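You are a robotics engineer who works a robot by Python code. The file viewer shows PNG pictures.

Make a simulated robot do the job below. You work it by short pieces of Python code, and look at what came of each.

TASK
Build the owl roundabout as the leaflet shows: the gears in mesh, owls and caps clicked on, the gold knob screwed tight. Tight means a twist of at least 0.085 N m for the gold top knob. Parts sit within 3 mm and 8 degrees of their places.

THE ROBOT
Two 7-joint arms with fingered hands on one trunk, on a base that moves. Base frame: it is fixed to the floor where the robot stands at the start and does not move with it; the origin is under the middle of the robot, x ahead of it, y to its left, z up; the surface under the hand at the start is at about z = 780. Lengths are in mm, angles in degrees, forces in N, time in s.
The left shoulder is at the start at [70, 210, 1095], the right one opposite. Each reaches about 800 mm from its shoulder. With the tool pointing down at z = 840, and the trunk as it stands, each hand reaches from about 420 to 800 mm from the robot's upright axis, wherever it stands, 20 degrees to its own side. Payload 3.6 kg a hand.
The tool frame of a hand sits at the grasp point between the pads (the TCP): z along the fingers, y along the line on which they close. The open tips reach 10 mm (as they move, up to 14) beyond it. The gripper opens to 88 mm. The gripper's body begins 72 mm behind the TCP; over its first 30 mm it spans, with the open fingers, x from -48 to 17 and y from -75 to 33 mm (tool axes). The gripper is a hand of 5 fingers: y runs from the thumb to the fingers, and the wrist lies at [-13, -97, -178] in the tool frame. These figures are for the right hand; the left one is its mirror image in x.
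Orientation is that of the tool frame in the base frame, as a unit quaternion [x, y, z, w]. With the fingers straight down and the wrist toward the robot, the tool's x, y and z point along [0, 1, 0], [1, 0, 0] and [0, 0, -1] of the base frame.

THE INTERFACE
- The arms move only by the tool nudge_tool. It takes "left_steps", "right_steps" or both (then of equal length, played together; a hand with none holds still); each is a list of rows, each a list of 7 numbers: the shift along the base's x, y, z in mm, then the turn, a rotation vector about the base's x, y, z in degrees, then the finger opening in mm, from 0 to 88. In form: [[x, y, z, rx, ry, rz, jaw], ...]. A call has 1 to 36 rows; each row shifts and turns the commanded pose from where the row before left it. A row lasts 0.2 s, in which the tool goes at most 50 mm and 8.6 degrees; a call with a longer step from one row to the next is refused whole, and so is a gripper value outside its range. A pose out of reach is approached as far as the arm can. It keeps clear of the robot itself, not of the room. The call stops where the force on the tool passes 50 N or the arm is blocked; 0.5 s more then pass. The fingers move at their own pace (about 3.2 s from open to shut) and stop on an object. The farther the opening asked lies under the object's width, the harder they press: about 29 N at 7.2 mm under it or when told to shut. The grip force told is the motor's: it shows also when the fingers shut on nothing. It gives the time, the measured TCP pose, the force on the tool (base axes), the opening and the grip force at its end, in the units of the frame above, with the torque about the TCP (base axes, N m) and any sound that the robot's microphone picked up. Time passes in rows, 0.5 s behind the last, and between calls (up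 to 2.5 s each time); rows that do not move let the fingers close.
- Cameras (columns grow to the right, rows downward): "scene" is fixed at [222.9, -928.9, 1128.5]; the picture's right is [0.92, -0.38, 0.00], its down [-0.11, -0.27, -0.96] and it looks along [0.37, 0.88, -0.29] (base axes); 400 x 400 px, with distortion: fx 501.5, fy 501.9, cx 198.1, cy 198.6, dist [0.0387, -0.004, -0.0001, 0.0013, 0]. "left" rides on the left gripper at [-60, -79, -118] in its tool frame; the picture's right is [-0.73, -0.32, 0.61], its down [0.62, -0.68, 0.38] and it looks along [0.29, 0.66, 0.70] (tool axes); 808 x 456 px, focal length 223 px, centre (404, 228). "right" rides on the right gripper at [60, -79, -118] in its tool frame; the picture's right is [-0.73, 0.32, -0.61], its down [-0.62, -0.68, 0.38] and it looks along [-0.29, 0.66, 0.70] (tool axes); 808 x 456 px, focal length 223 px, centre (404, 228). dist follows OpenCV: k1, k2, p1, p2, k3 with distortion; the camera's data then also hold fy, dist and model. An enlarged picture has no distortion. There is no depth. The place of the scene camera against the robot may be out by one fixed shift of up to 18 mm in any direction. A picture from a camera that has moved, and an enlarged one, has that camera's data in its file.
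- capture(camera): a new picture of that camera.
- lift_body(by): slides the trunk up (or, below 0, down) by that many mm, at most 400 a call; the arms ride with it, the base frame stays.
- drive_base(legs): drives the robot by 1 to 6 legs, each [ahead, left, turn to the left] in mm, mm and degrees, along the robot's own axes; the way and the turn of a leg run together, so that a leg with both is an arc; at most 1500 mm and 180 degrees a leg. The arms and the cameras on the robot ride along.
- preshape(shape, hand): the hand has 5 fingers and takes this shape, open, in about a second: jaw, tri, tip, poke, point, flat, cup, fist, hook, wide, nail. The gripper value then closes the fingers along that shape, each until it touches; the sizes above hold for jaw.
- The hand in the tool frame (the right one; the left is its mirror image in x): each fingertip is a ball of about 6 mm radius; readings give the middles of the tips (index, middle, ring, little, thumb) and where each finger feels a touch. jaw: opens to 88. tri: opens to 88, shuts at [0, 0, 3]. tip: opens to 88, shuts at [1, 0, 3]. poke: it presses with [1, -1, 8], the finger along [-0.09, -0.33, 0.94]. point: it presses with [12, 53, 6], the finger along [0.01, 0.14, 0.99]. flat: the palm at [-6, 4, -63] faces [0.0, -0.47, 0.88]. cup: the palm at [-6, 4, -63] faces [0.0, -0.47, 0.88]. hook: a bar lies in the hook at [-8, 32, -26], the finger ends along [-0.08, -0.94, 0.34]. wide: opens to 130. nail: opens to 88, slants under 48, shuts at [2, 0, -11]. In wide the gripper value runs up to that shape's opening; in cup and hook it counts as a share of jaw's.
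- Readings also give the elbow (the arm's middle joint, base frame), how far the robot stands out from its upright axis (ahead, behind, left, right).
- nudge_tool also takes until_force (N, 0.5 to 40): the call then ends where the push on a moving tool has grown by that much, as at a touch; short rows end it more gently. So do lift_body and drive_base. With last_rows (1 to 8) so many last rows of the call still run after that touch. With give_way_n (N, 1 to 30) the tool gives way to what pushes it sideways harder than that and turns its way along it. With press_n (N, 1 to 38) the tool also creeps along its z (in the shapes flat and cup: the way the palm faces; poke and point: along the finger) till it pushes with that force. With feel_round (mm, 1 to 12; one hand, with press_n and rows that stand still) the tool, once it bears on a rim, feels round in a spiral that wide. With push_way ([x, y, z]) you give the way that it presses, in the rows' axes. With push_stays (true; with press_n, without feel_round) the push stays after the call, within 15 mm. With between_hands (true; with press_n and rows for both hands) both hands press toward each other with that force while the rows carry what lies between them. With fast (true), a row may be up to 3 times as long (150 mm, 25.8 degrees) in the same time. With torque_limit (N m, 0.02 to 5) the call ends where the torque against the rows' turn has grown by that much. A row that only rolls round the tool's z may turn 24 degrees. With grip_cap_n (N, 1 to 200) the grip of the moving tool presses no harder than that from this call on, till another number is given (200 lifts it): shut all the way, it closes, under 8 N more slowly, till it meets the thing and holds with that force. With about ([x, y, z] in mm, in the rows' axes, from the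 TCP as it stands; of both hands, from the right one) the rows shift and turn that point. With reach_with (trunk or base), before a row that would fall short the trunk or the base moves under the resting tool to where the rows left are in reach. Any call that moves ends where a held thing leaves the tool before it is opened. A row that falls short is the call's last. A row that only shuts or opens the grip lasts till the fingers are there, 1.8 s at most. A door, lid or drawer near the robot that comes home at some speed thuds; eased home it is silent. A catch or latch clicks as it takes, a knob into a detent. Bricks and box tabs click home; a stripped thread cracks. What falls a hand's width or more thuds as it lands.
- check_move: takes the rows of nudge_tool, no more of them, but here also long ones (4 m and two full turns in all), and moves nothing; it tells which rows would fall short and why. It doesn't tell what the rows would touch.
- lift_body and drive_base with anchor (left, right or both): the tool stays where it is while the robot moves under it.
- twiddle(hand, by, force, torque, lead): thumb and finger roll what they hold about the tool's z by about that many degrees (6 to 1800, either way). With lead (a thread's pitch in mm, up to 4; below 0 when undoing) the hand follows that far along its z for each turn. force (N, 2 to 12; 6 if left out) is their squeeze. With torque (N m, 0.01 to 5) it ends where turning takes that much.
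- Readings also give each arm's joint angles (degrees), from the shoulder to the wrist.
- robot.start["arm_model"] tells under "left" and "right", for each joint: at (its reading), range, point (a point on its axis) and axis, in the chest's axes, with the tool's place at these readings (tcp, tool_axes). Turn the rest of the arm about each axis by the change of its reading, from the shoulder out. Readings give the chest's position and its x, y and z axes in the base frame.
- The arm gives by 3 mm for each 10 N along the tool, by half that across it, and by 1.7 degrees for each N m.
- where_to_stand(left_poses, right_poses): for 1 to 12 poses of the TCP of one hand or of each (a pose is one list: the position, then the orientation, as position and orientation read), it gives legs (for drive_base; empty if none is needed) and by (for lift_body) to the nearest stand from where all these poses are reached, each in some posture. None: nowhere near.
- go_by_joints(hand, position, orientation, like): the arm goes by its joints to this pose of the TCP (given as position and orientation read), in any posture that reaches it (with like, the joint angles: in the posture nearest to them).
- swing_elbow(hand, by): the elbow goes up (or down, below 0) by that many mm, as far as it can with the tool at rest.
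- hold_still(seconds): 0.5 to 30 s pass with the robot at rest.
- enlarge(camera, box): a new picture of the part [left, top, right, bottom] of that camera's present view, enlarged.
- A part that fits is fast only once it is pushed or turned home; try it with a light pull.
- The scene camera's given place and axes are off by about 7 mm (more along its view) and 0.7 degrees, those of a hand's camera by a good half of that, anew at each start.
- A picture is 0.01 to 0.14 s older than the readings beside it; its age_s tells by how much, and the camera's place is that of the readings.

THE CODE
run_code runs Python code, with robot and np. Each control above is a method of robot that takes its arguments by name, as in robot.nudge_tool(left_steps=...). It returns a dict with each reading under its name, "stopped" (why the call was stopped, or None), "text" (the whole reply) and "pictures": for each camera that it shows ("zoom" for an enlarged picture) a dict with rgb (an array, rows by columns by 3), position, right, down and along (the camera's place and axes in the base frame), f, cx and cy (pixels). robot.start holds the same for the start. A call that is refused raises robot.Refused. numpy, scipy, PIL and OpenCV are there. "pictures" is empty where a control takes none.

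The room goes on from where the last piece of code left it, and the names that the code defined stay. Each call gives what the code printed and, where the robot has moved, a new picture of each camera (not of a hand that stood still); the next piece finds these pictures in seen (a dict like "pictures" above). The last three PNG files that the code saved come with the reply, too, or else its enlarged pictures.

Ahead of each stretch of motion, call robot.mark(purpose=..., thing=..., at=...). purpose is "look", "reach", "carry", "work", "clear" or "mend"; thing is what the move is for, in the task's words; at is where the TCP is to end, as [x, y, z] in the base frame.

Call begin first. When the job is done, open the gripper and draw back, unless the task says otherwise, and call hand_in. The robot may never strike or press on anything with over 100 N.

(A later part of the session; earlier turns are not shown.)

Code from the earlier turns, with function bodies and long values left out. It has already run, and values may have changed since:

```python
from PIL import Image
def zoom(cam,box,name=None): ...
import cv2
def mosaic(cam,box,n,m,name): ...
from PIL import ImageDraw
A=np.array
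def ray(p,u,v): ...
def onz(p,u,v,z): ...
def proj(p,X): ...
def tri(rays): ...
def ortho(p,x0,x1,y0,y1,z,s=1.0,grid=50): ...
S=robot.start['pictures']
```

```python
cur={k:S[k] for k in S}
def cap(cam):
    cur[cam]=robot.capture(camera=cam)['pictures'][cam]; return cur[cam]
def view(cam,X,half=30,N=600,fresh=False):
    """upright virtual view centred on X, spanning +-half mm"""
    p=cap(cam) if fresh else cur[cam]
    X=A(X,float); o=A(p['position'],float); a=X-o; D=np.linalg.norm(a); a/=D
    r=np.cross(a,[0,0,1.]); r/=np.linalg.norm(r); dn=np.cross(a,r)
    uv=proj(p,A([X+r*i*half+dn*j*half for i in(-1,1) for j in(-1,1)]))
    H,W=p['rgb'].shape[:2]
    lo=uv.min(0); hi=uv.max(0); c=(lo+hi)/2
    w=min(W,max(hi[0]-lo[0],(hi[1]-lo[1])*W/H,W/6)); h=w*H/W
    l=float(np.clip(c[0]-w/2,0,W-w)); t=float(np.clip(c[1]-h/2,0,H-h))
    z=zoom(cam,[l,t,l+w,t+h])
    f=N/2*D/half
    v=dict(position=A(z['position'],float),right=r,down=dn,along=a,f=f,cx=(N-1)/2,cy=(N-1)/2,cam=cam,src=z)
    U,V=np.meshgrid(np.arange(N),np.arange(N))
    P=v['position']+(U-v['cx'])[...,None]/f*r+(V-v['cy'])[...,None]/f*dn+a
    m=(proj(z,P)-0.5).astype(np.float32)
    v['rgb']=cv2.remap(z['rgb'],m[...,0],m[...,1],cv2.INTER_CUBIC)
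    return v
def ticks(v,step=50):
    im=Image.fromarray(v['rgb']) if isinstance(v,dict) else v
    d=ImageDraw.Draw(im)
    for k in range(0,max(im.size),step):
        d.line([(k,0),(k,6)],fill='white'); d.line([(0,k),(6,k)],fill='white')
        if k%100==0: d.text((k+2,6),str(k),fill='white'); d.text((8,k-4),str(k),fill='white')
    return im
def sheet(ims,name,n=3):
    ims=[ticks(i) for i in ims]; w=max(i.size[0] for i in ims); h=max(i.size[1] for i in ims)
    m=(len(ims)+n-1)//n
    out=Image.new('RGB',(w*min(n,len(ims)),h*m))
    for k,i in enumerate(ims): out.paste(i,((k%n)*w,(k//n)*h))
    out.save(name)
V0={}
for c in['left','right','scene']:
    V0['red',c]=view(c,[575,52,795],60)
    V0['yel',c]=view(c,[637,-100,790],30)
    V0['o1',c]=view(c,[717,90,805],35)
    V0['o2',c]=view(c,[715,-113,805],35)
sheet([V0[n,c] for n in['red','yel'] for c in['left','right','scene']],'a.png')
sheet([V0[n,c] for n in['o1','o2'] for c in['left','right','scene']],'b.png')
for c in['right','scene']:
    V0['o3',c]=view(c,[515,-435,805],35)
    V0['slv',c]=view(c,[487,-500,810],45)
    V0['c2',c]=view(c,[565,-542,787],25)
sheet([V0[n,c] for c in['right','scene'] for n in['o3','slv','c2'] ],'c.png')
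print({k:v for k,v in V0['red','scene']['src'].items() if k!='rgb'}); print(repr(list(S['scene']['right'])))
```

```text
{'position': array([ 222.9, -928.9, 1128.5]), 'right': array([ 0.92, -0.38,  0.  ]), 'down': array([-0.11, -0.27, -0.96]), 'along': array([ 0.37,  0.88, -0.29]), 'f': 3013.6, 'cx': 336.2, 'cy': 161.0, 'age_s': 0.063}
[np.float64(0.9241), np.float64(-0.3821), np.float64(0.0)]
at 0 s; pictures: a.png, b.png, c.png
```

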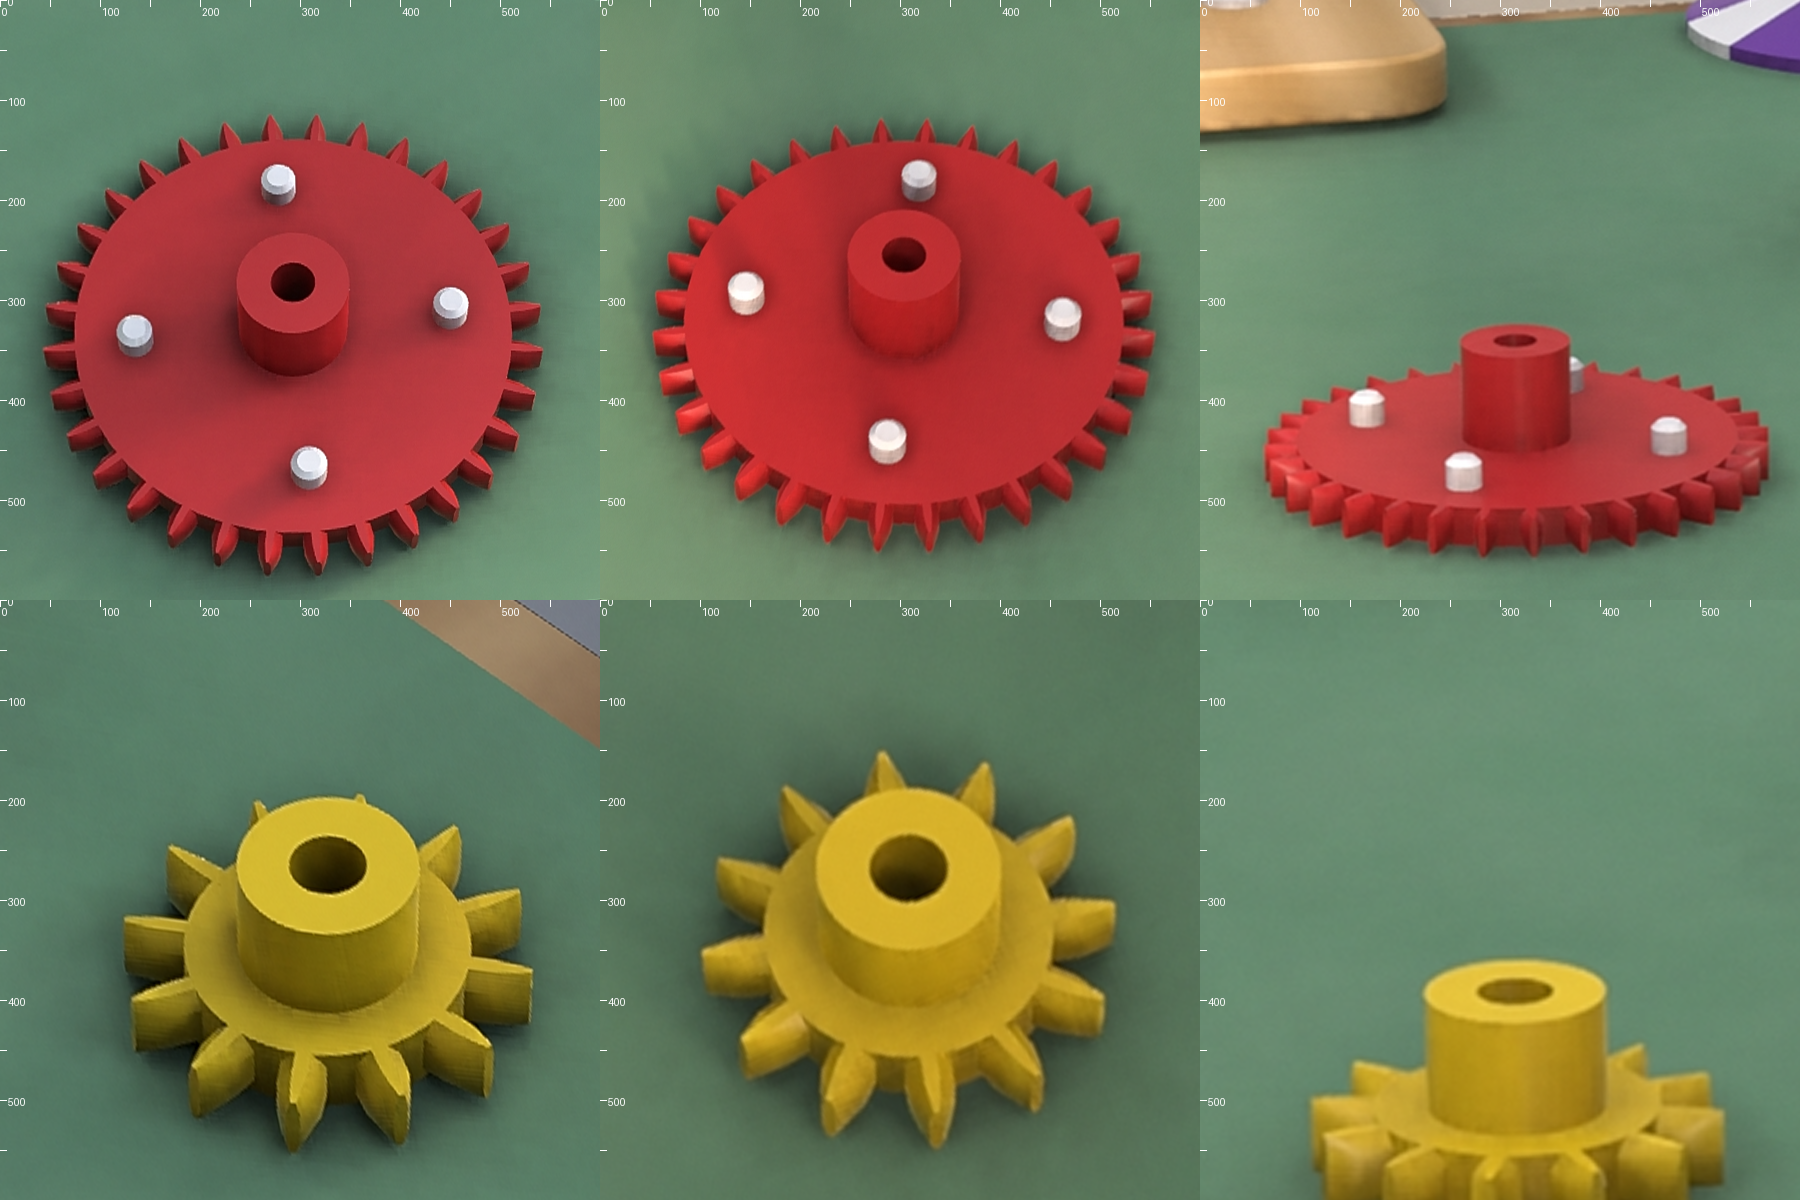

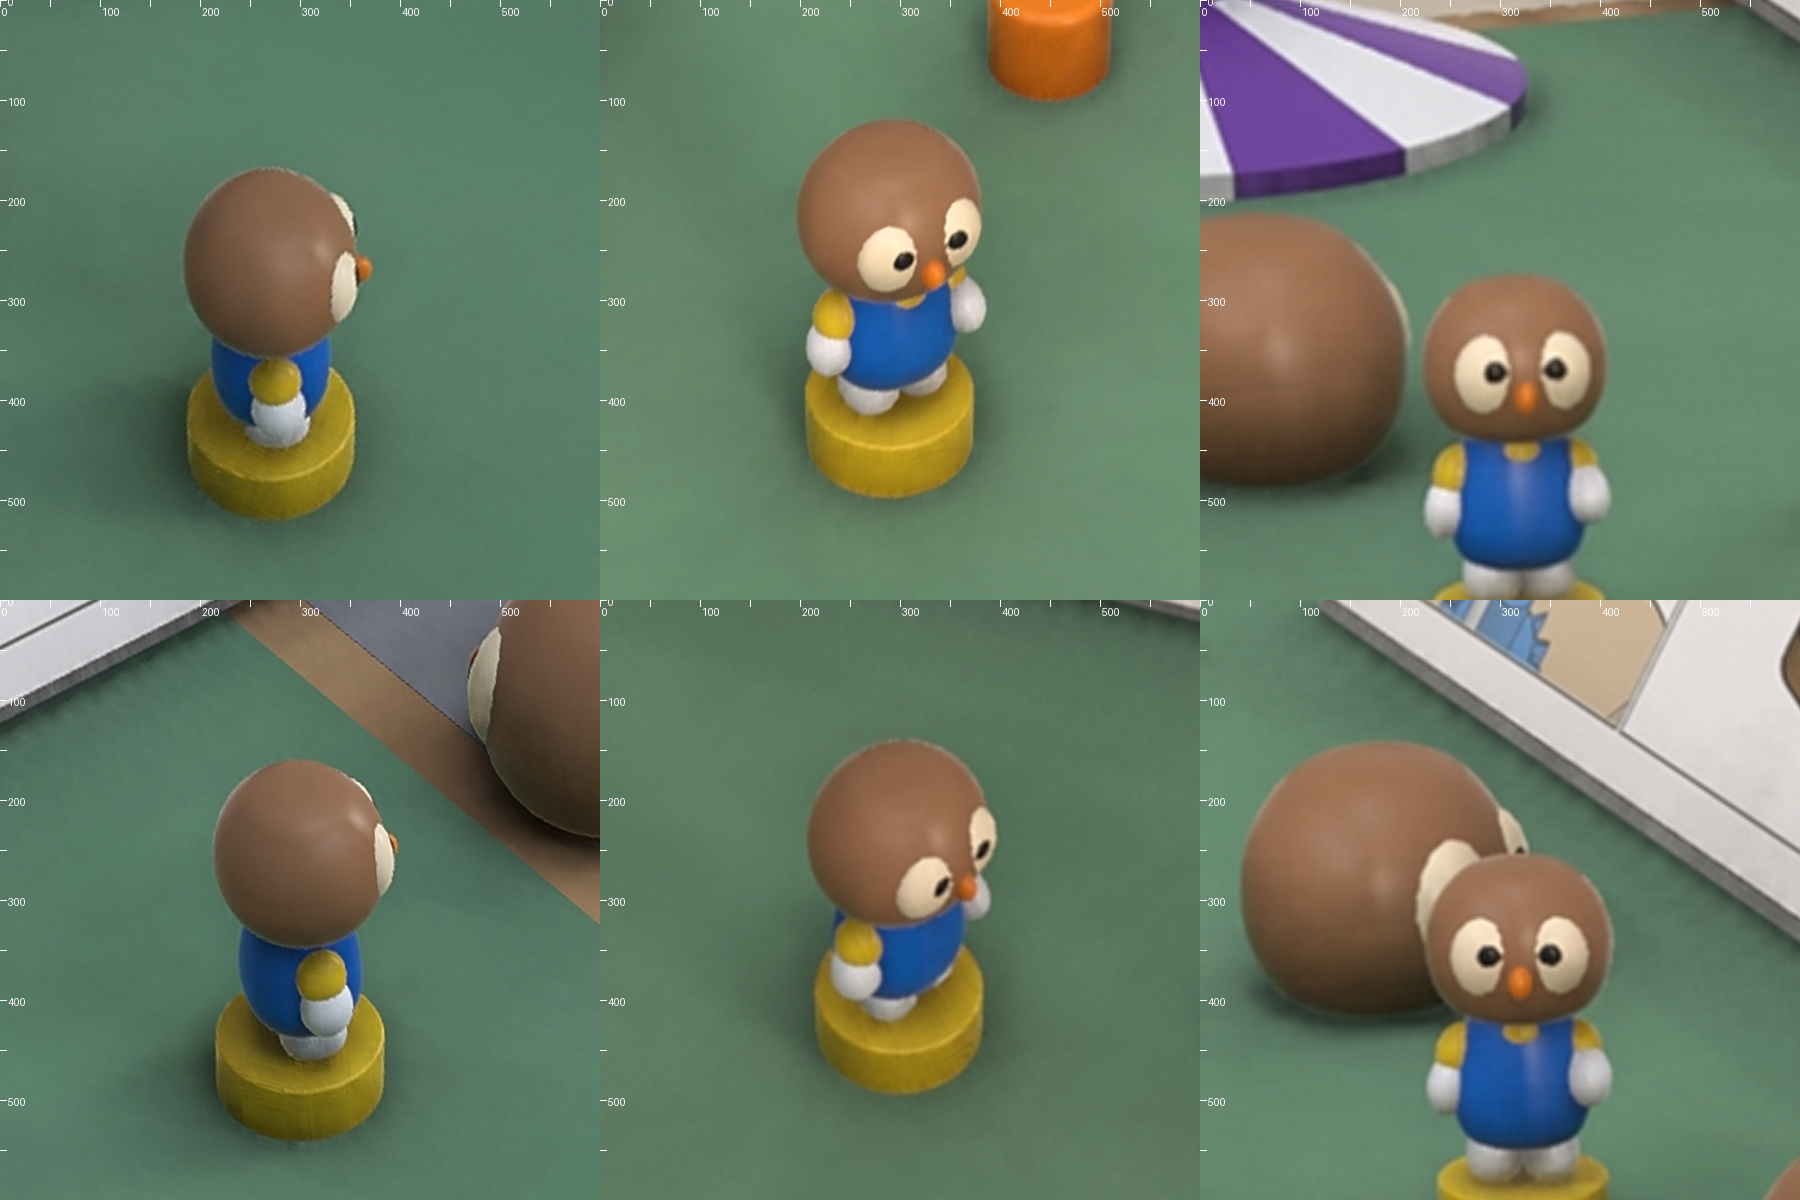

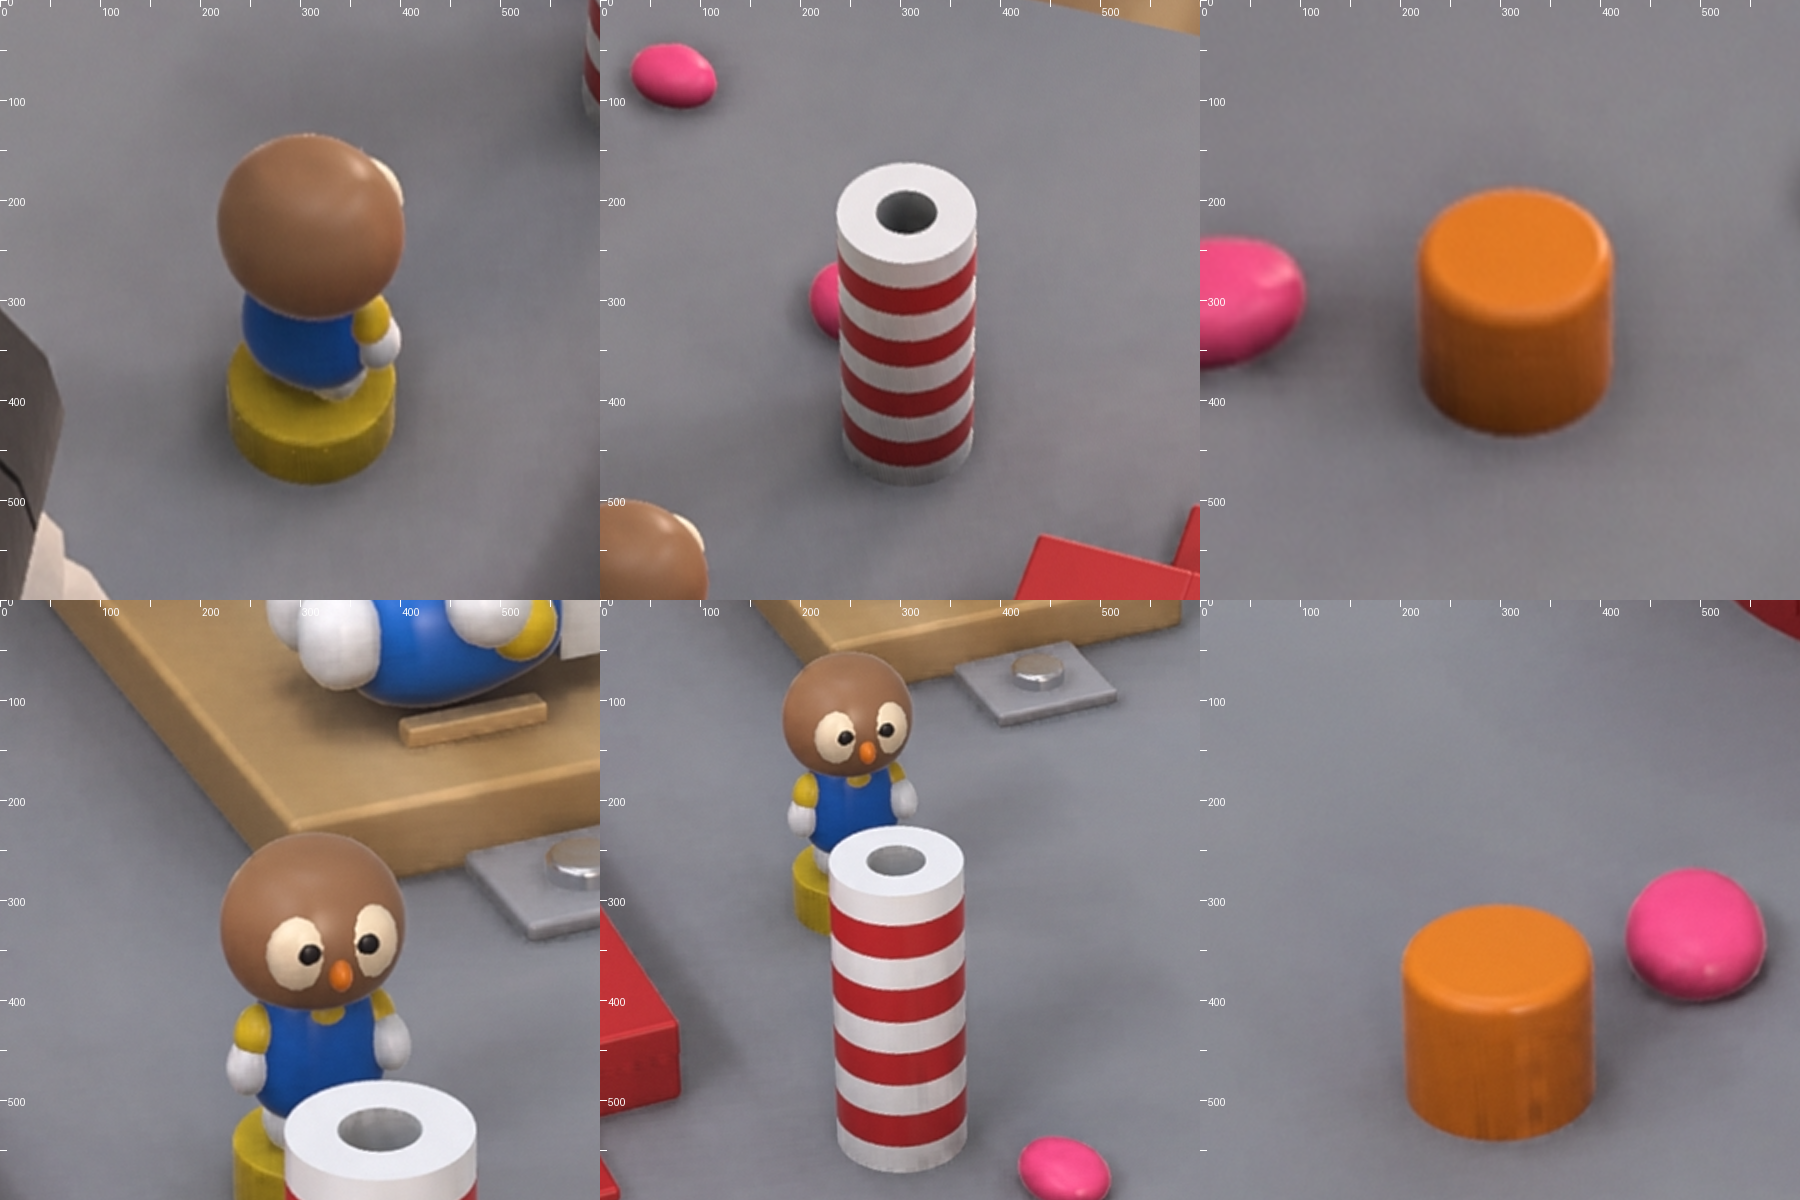

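```python
for c in['left','right','scene']:
    dz=-22 if c=='scene' else 0
    V0['c1',c]=view(c,[783,125,787+dz],25)
for c in['left','scene']:
    dz=-24 if c=='scene' else 0
    V0['knob',c]=view(c,[520,230,793+dz],25)
    V0['can',c]=view(c,[790,352,795+dz],60)
    V0['ax',c]=view(c,[603,372,812+dz],40)
V0['pole','scene']=view('scene',[612,470,835],85)
V0['o4','scene']=view('scene',[785,640,775],55)
V0['kal','scene']=view('scene',[660,690,830],120)
sheet([V0[n,c] for c in['left','scene'] for n in['knob','can','ax'] ],'a.png')
sheet([V0['c1',c] for c in['left','right','scene']]+[V0[n,'scene'] for n in['pole','o4','kal']],'b.png')
ims=[]
for b in [[370,62,505,138],[345,90,480,166],[270,90,405,166],[360,120,495,196]]:
    ims.append(Image.fromarray(zoom('right',b)['rgb']))
sheet(ims,'c.png',2)
```

```text
at 0 s; pictures: a.png, b.png, c.png
```

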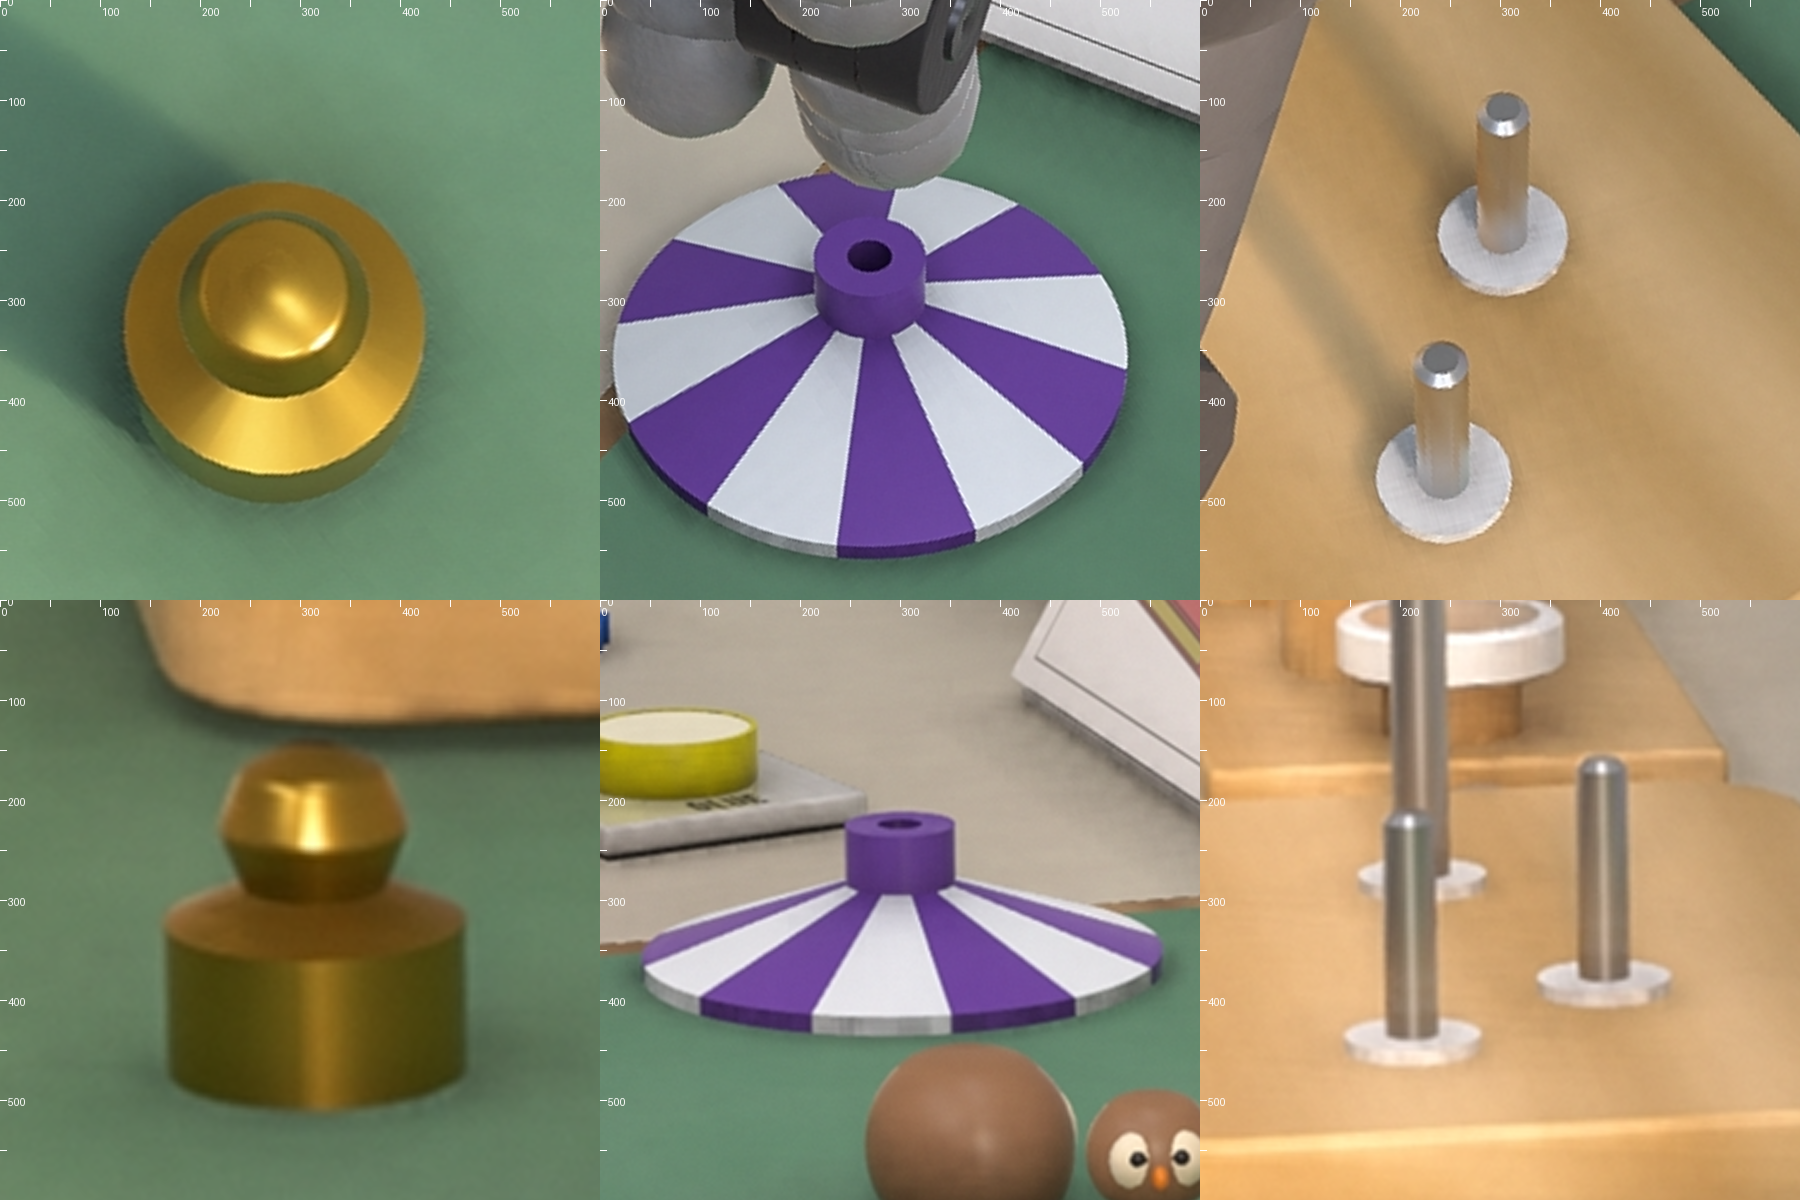

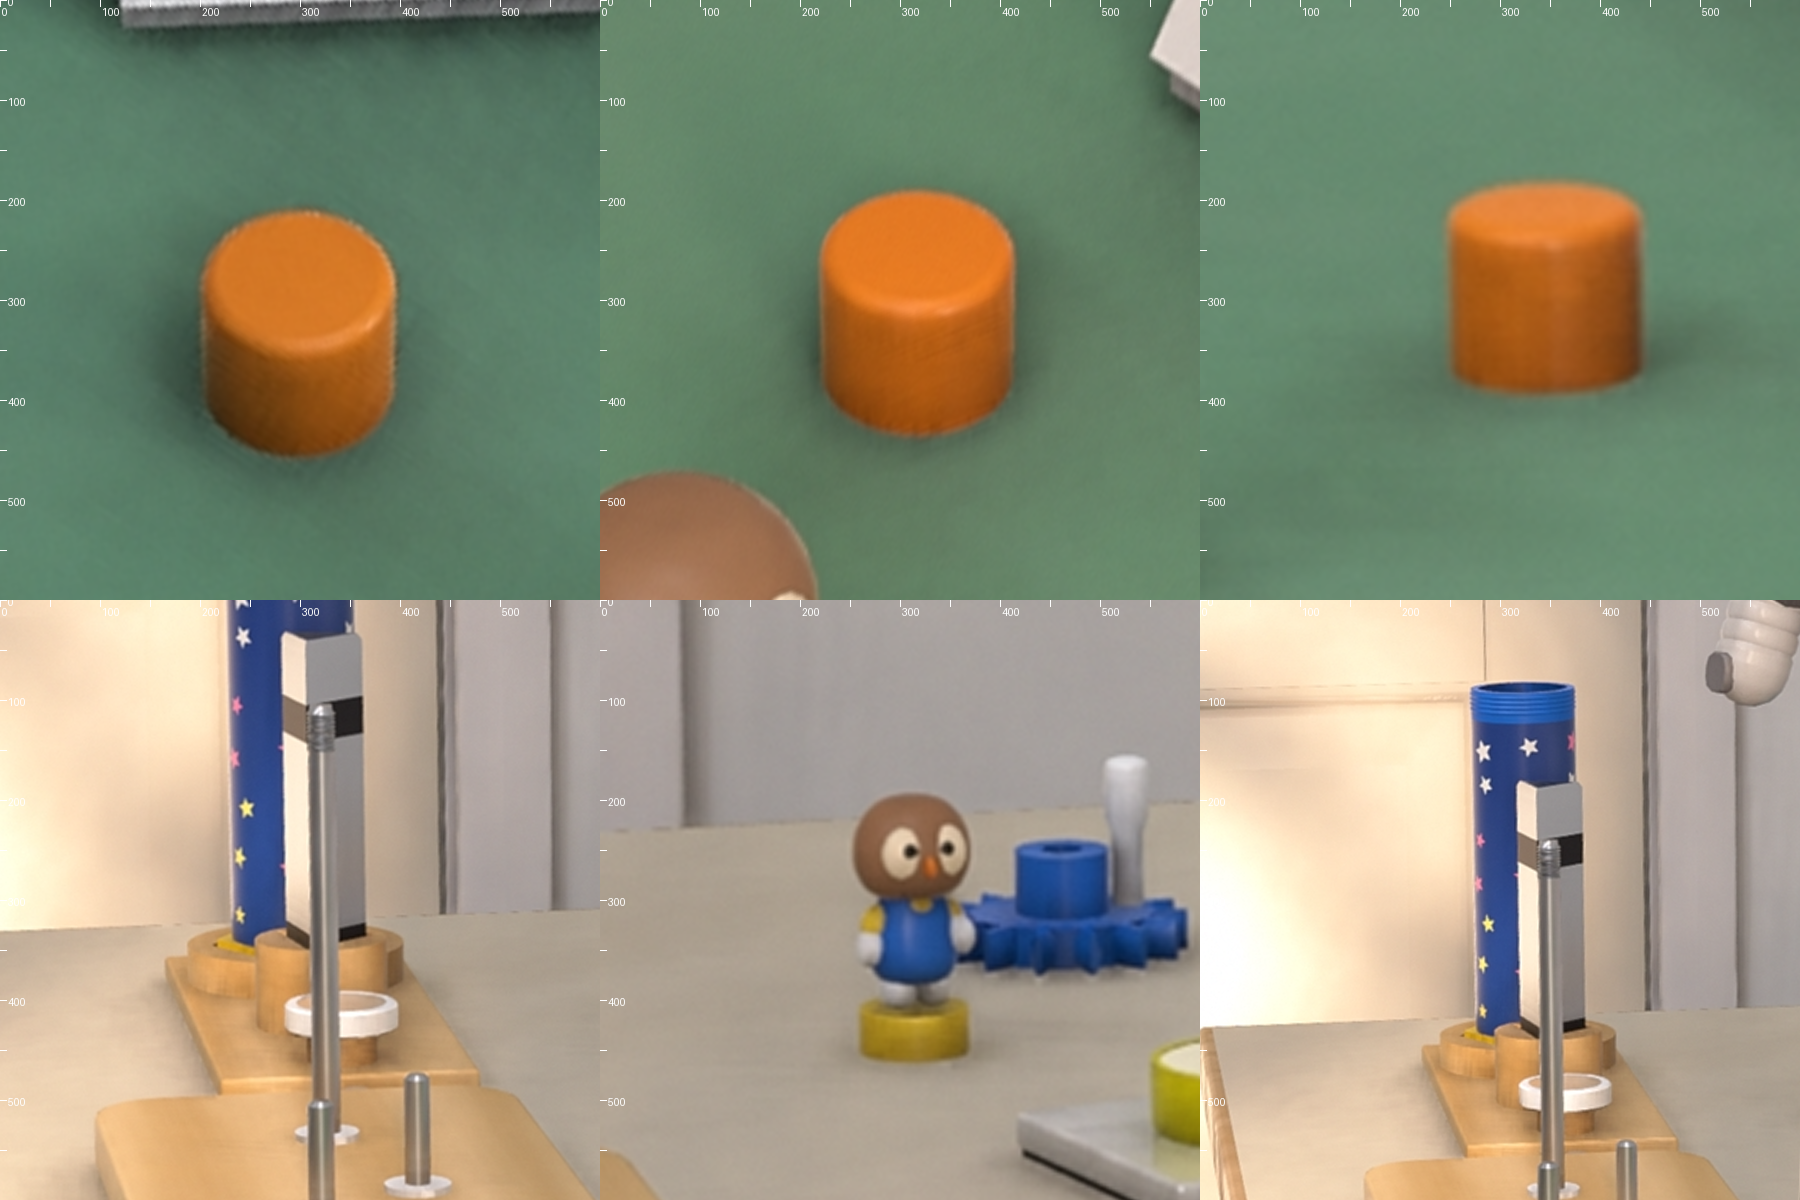

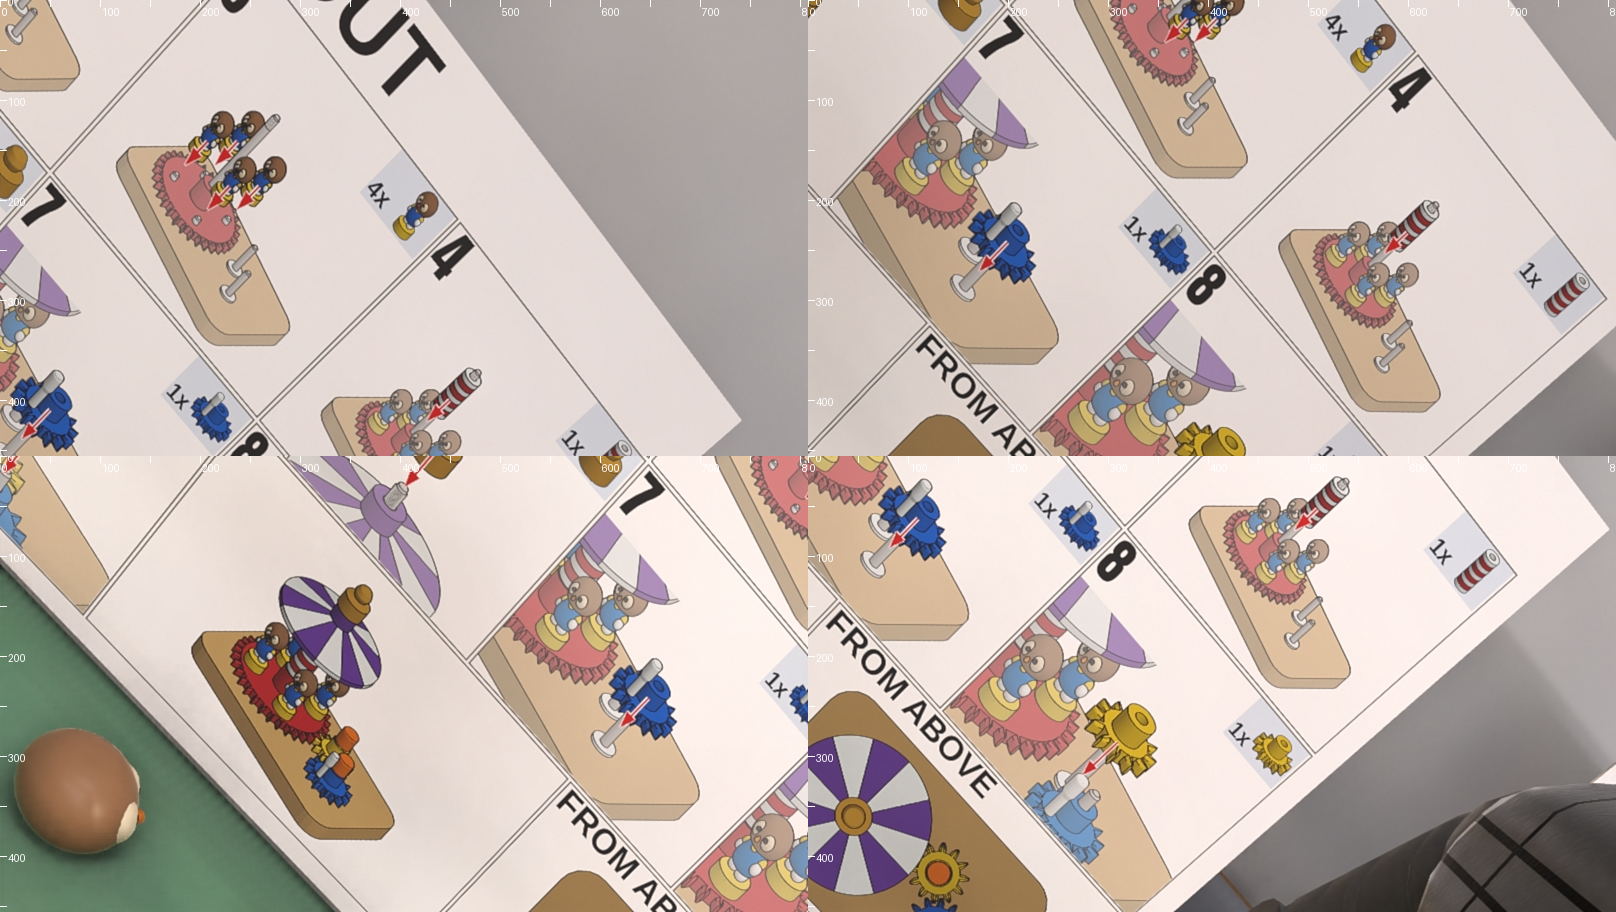

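```python
ims=[]
for b in [[342,108,408,174],[310,145,376,211]]:
    b=[min(b[0],333),b[1],min(b[0],333)+67,b[1]+67]
    ims.append(Image.fromarray(zoom('scene',b)['rgb']).resize((1200,800),Image.BICUBIC))
sheet(ims,'a.png',1)
z=zoom('right',[370,70,505,146])
Image.fromarray(z['rgb']).crop((90,20,540,456)).resize((1350,1308),Image.BICUBIC).rotate(45,Image.BICUBIC).save('b.png')
obs={
 'redtop':[(V0['red','left'],293,282),(V0['red','right'],304,254.5),(V0['red','scene'],315.5,340.5)],
 'yeltop':[(V0['yel','left'],328,265),(V0['yel','right'],308.5,268),(V0['yel','scene'],315,391)],
 's_a':[(V0['red','left'],134,328),(V0['red','right'],318.5,172)],
}
for k,o in obs.items():
    print(k,tri([ray(*x) for x in o[:2]]))
for a in [(278,178),(451,300),(309,460),(134,328)]: print('L',onz(V0['red','left'],*a,795))
for a in [(319,171),(463,309),(287,431),(146,283)]: print('R',onz(V0['red','right'],*a,795))
```

```text
redtop (array([576.06,  53.92, 806.04]), [1.32, 1.32])
yeltop (array([ 635.45, -100.99,  796.81]), [1.41, 1.41])
s_a (array([596.14,  78.8 , 791.41]), [1.16, 1.16])
L [598.09  35.63 795.  ]
L [553.76  30.4  795.  ]
L [548.88  74.93 795.  ]
L [593.44  79.97 795.  ]
R [596.09  76.92 795.  ]
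R [601.06  32.27 795.  ]
R [556.23  27.61 795.  ]
R [551.35  72.22 795.  ]
at 0 s; pictures: a.png, b.png
```

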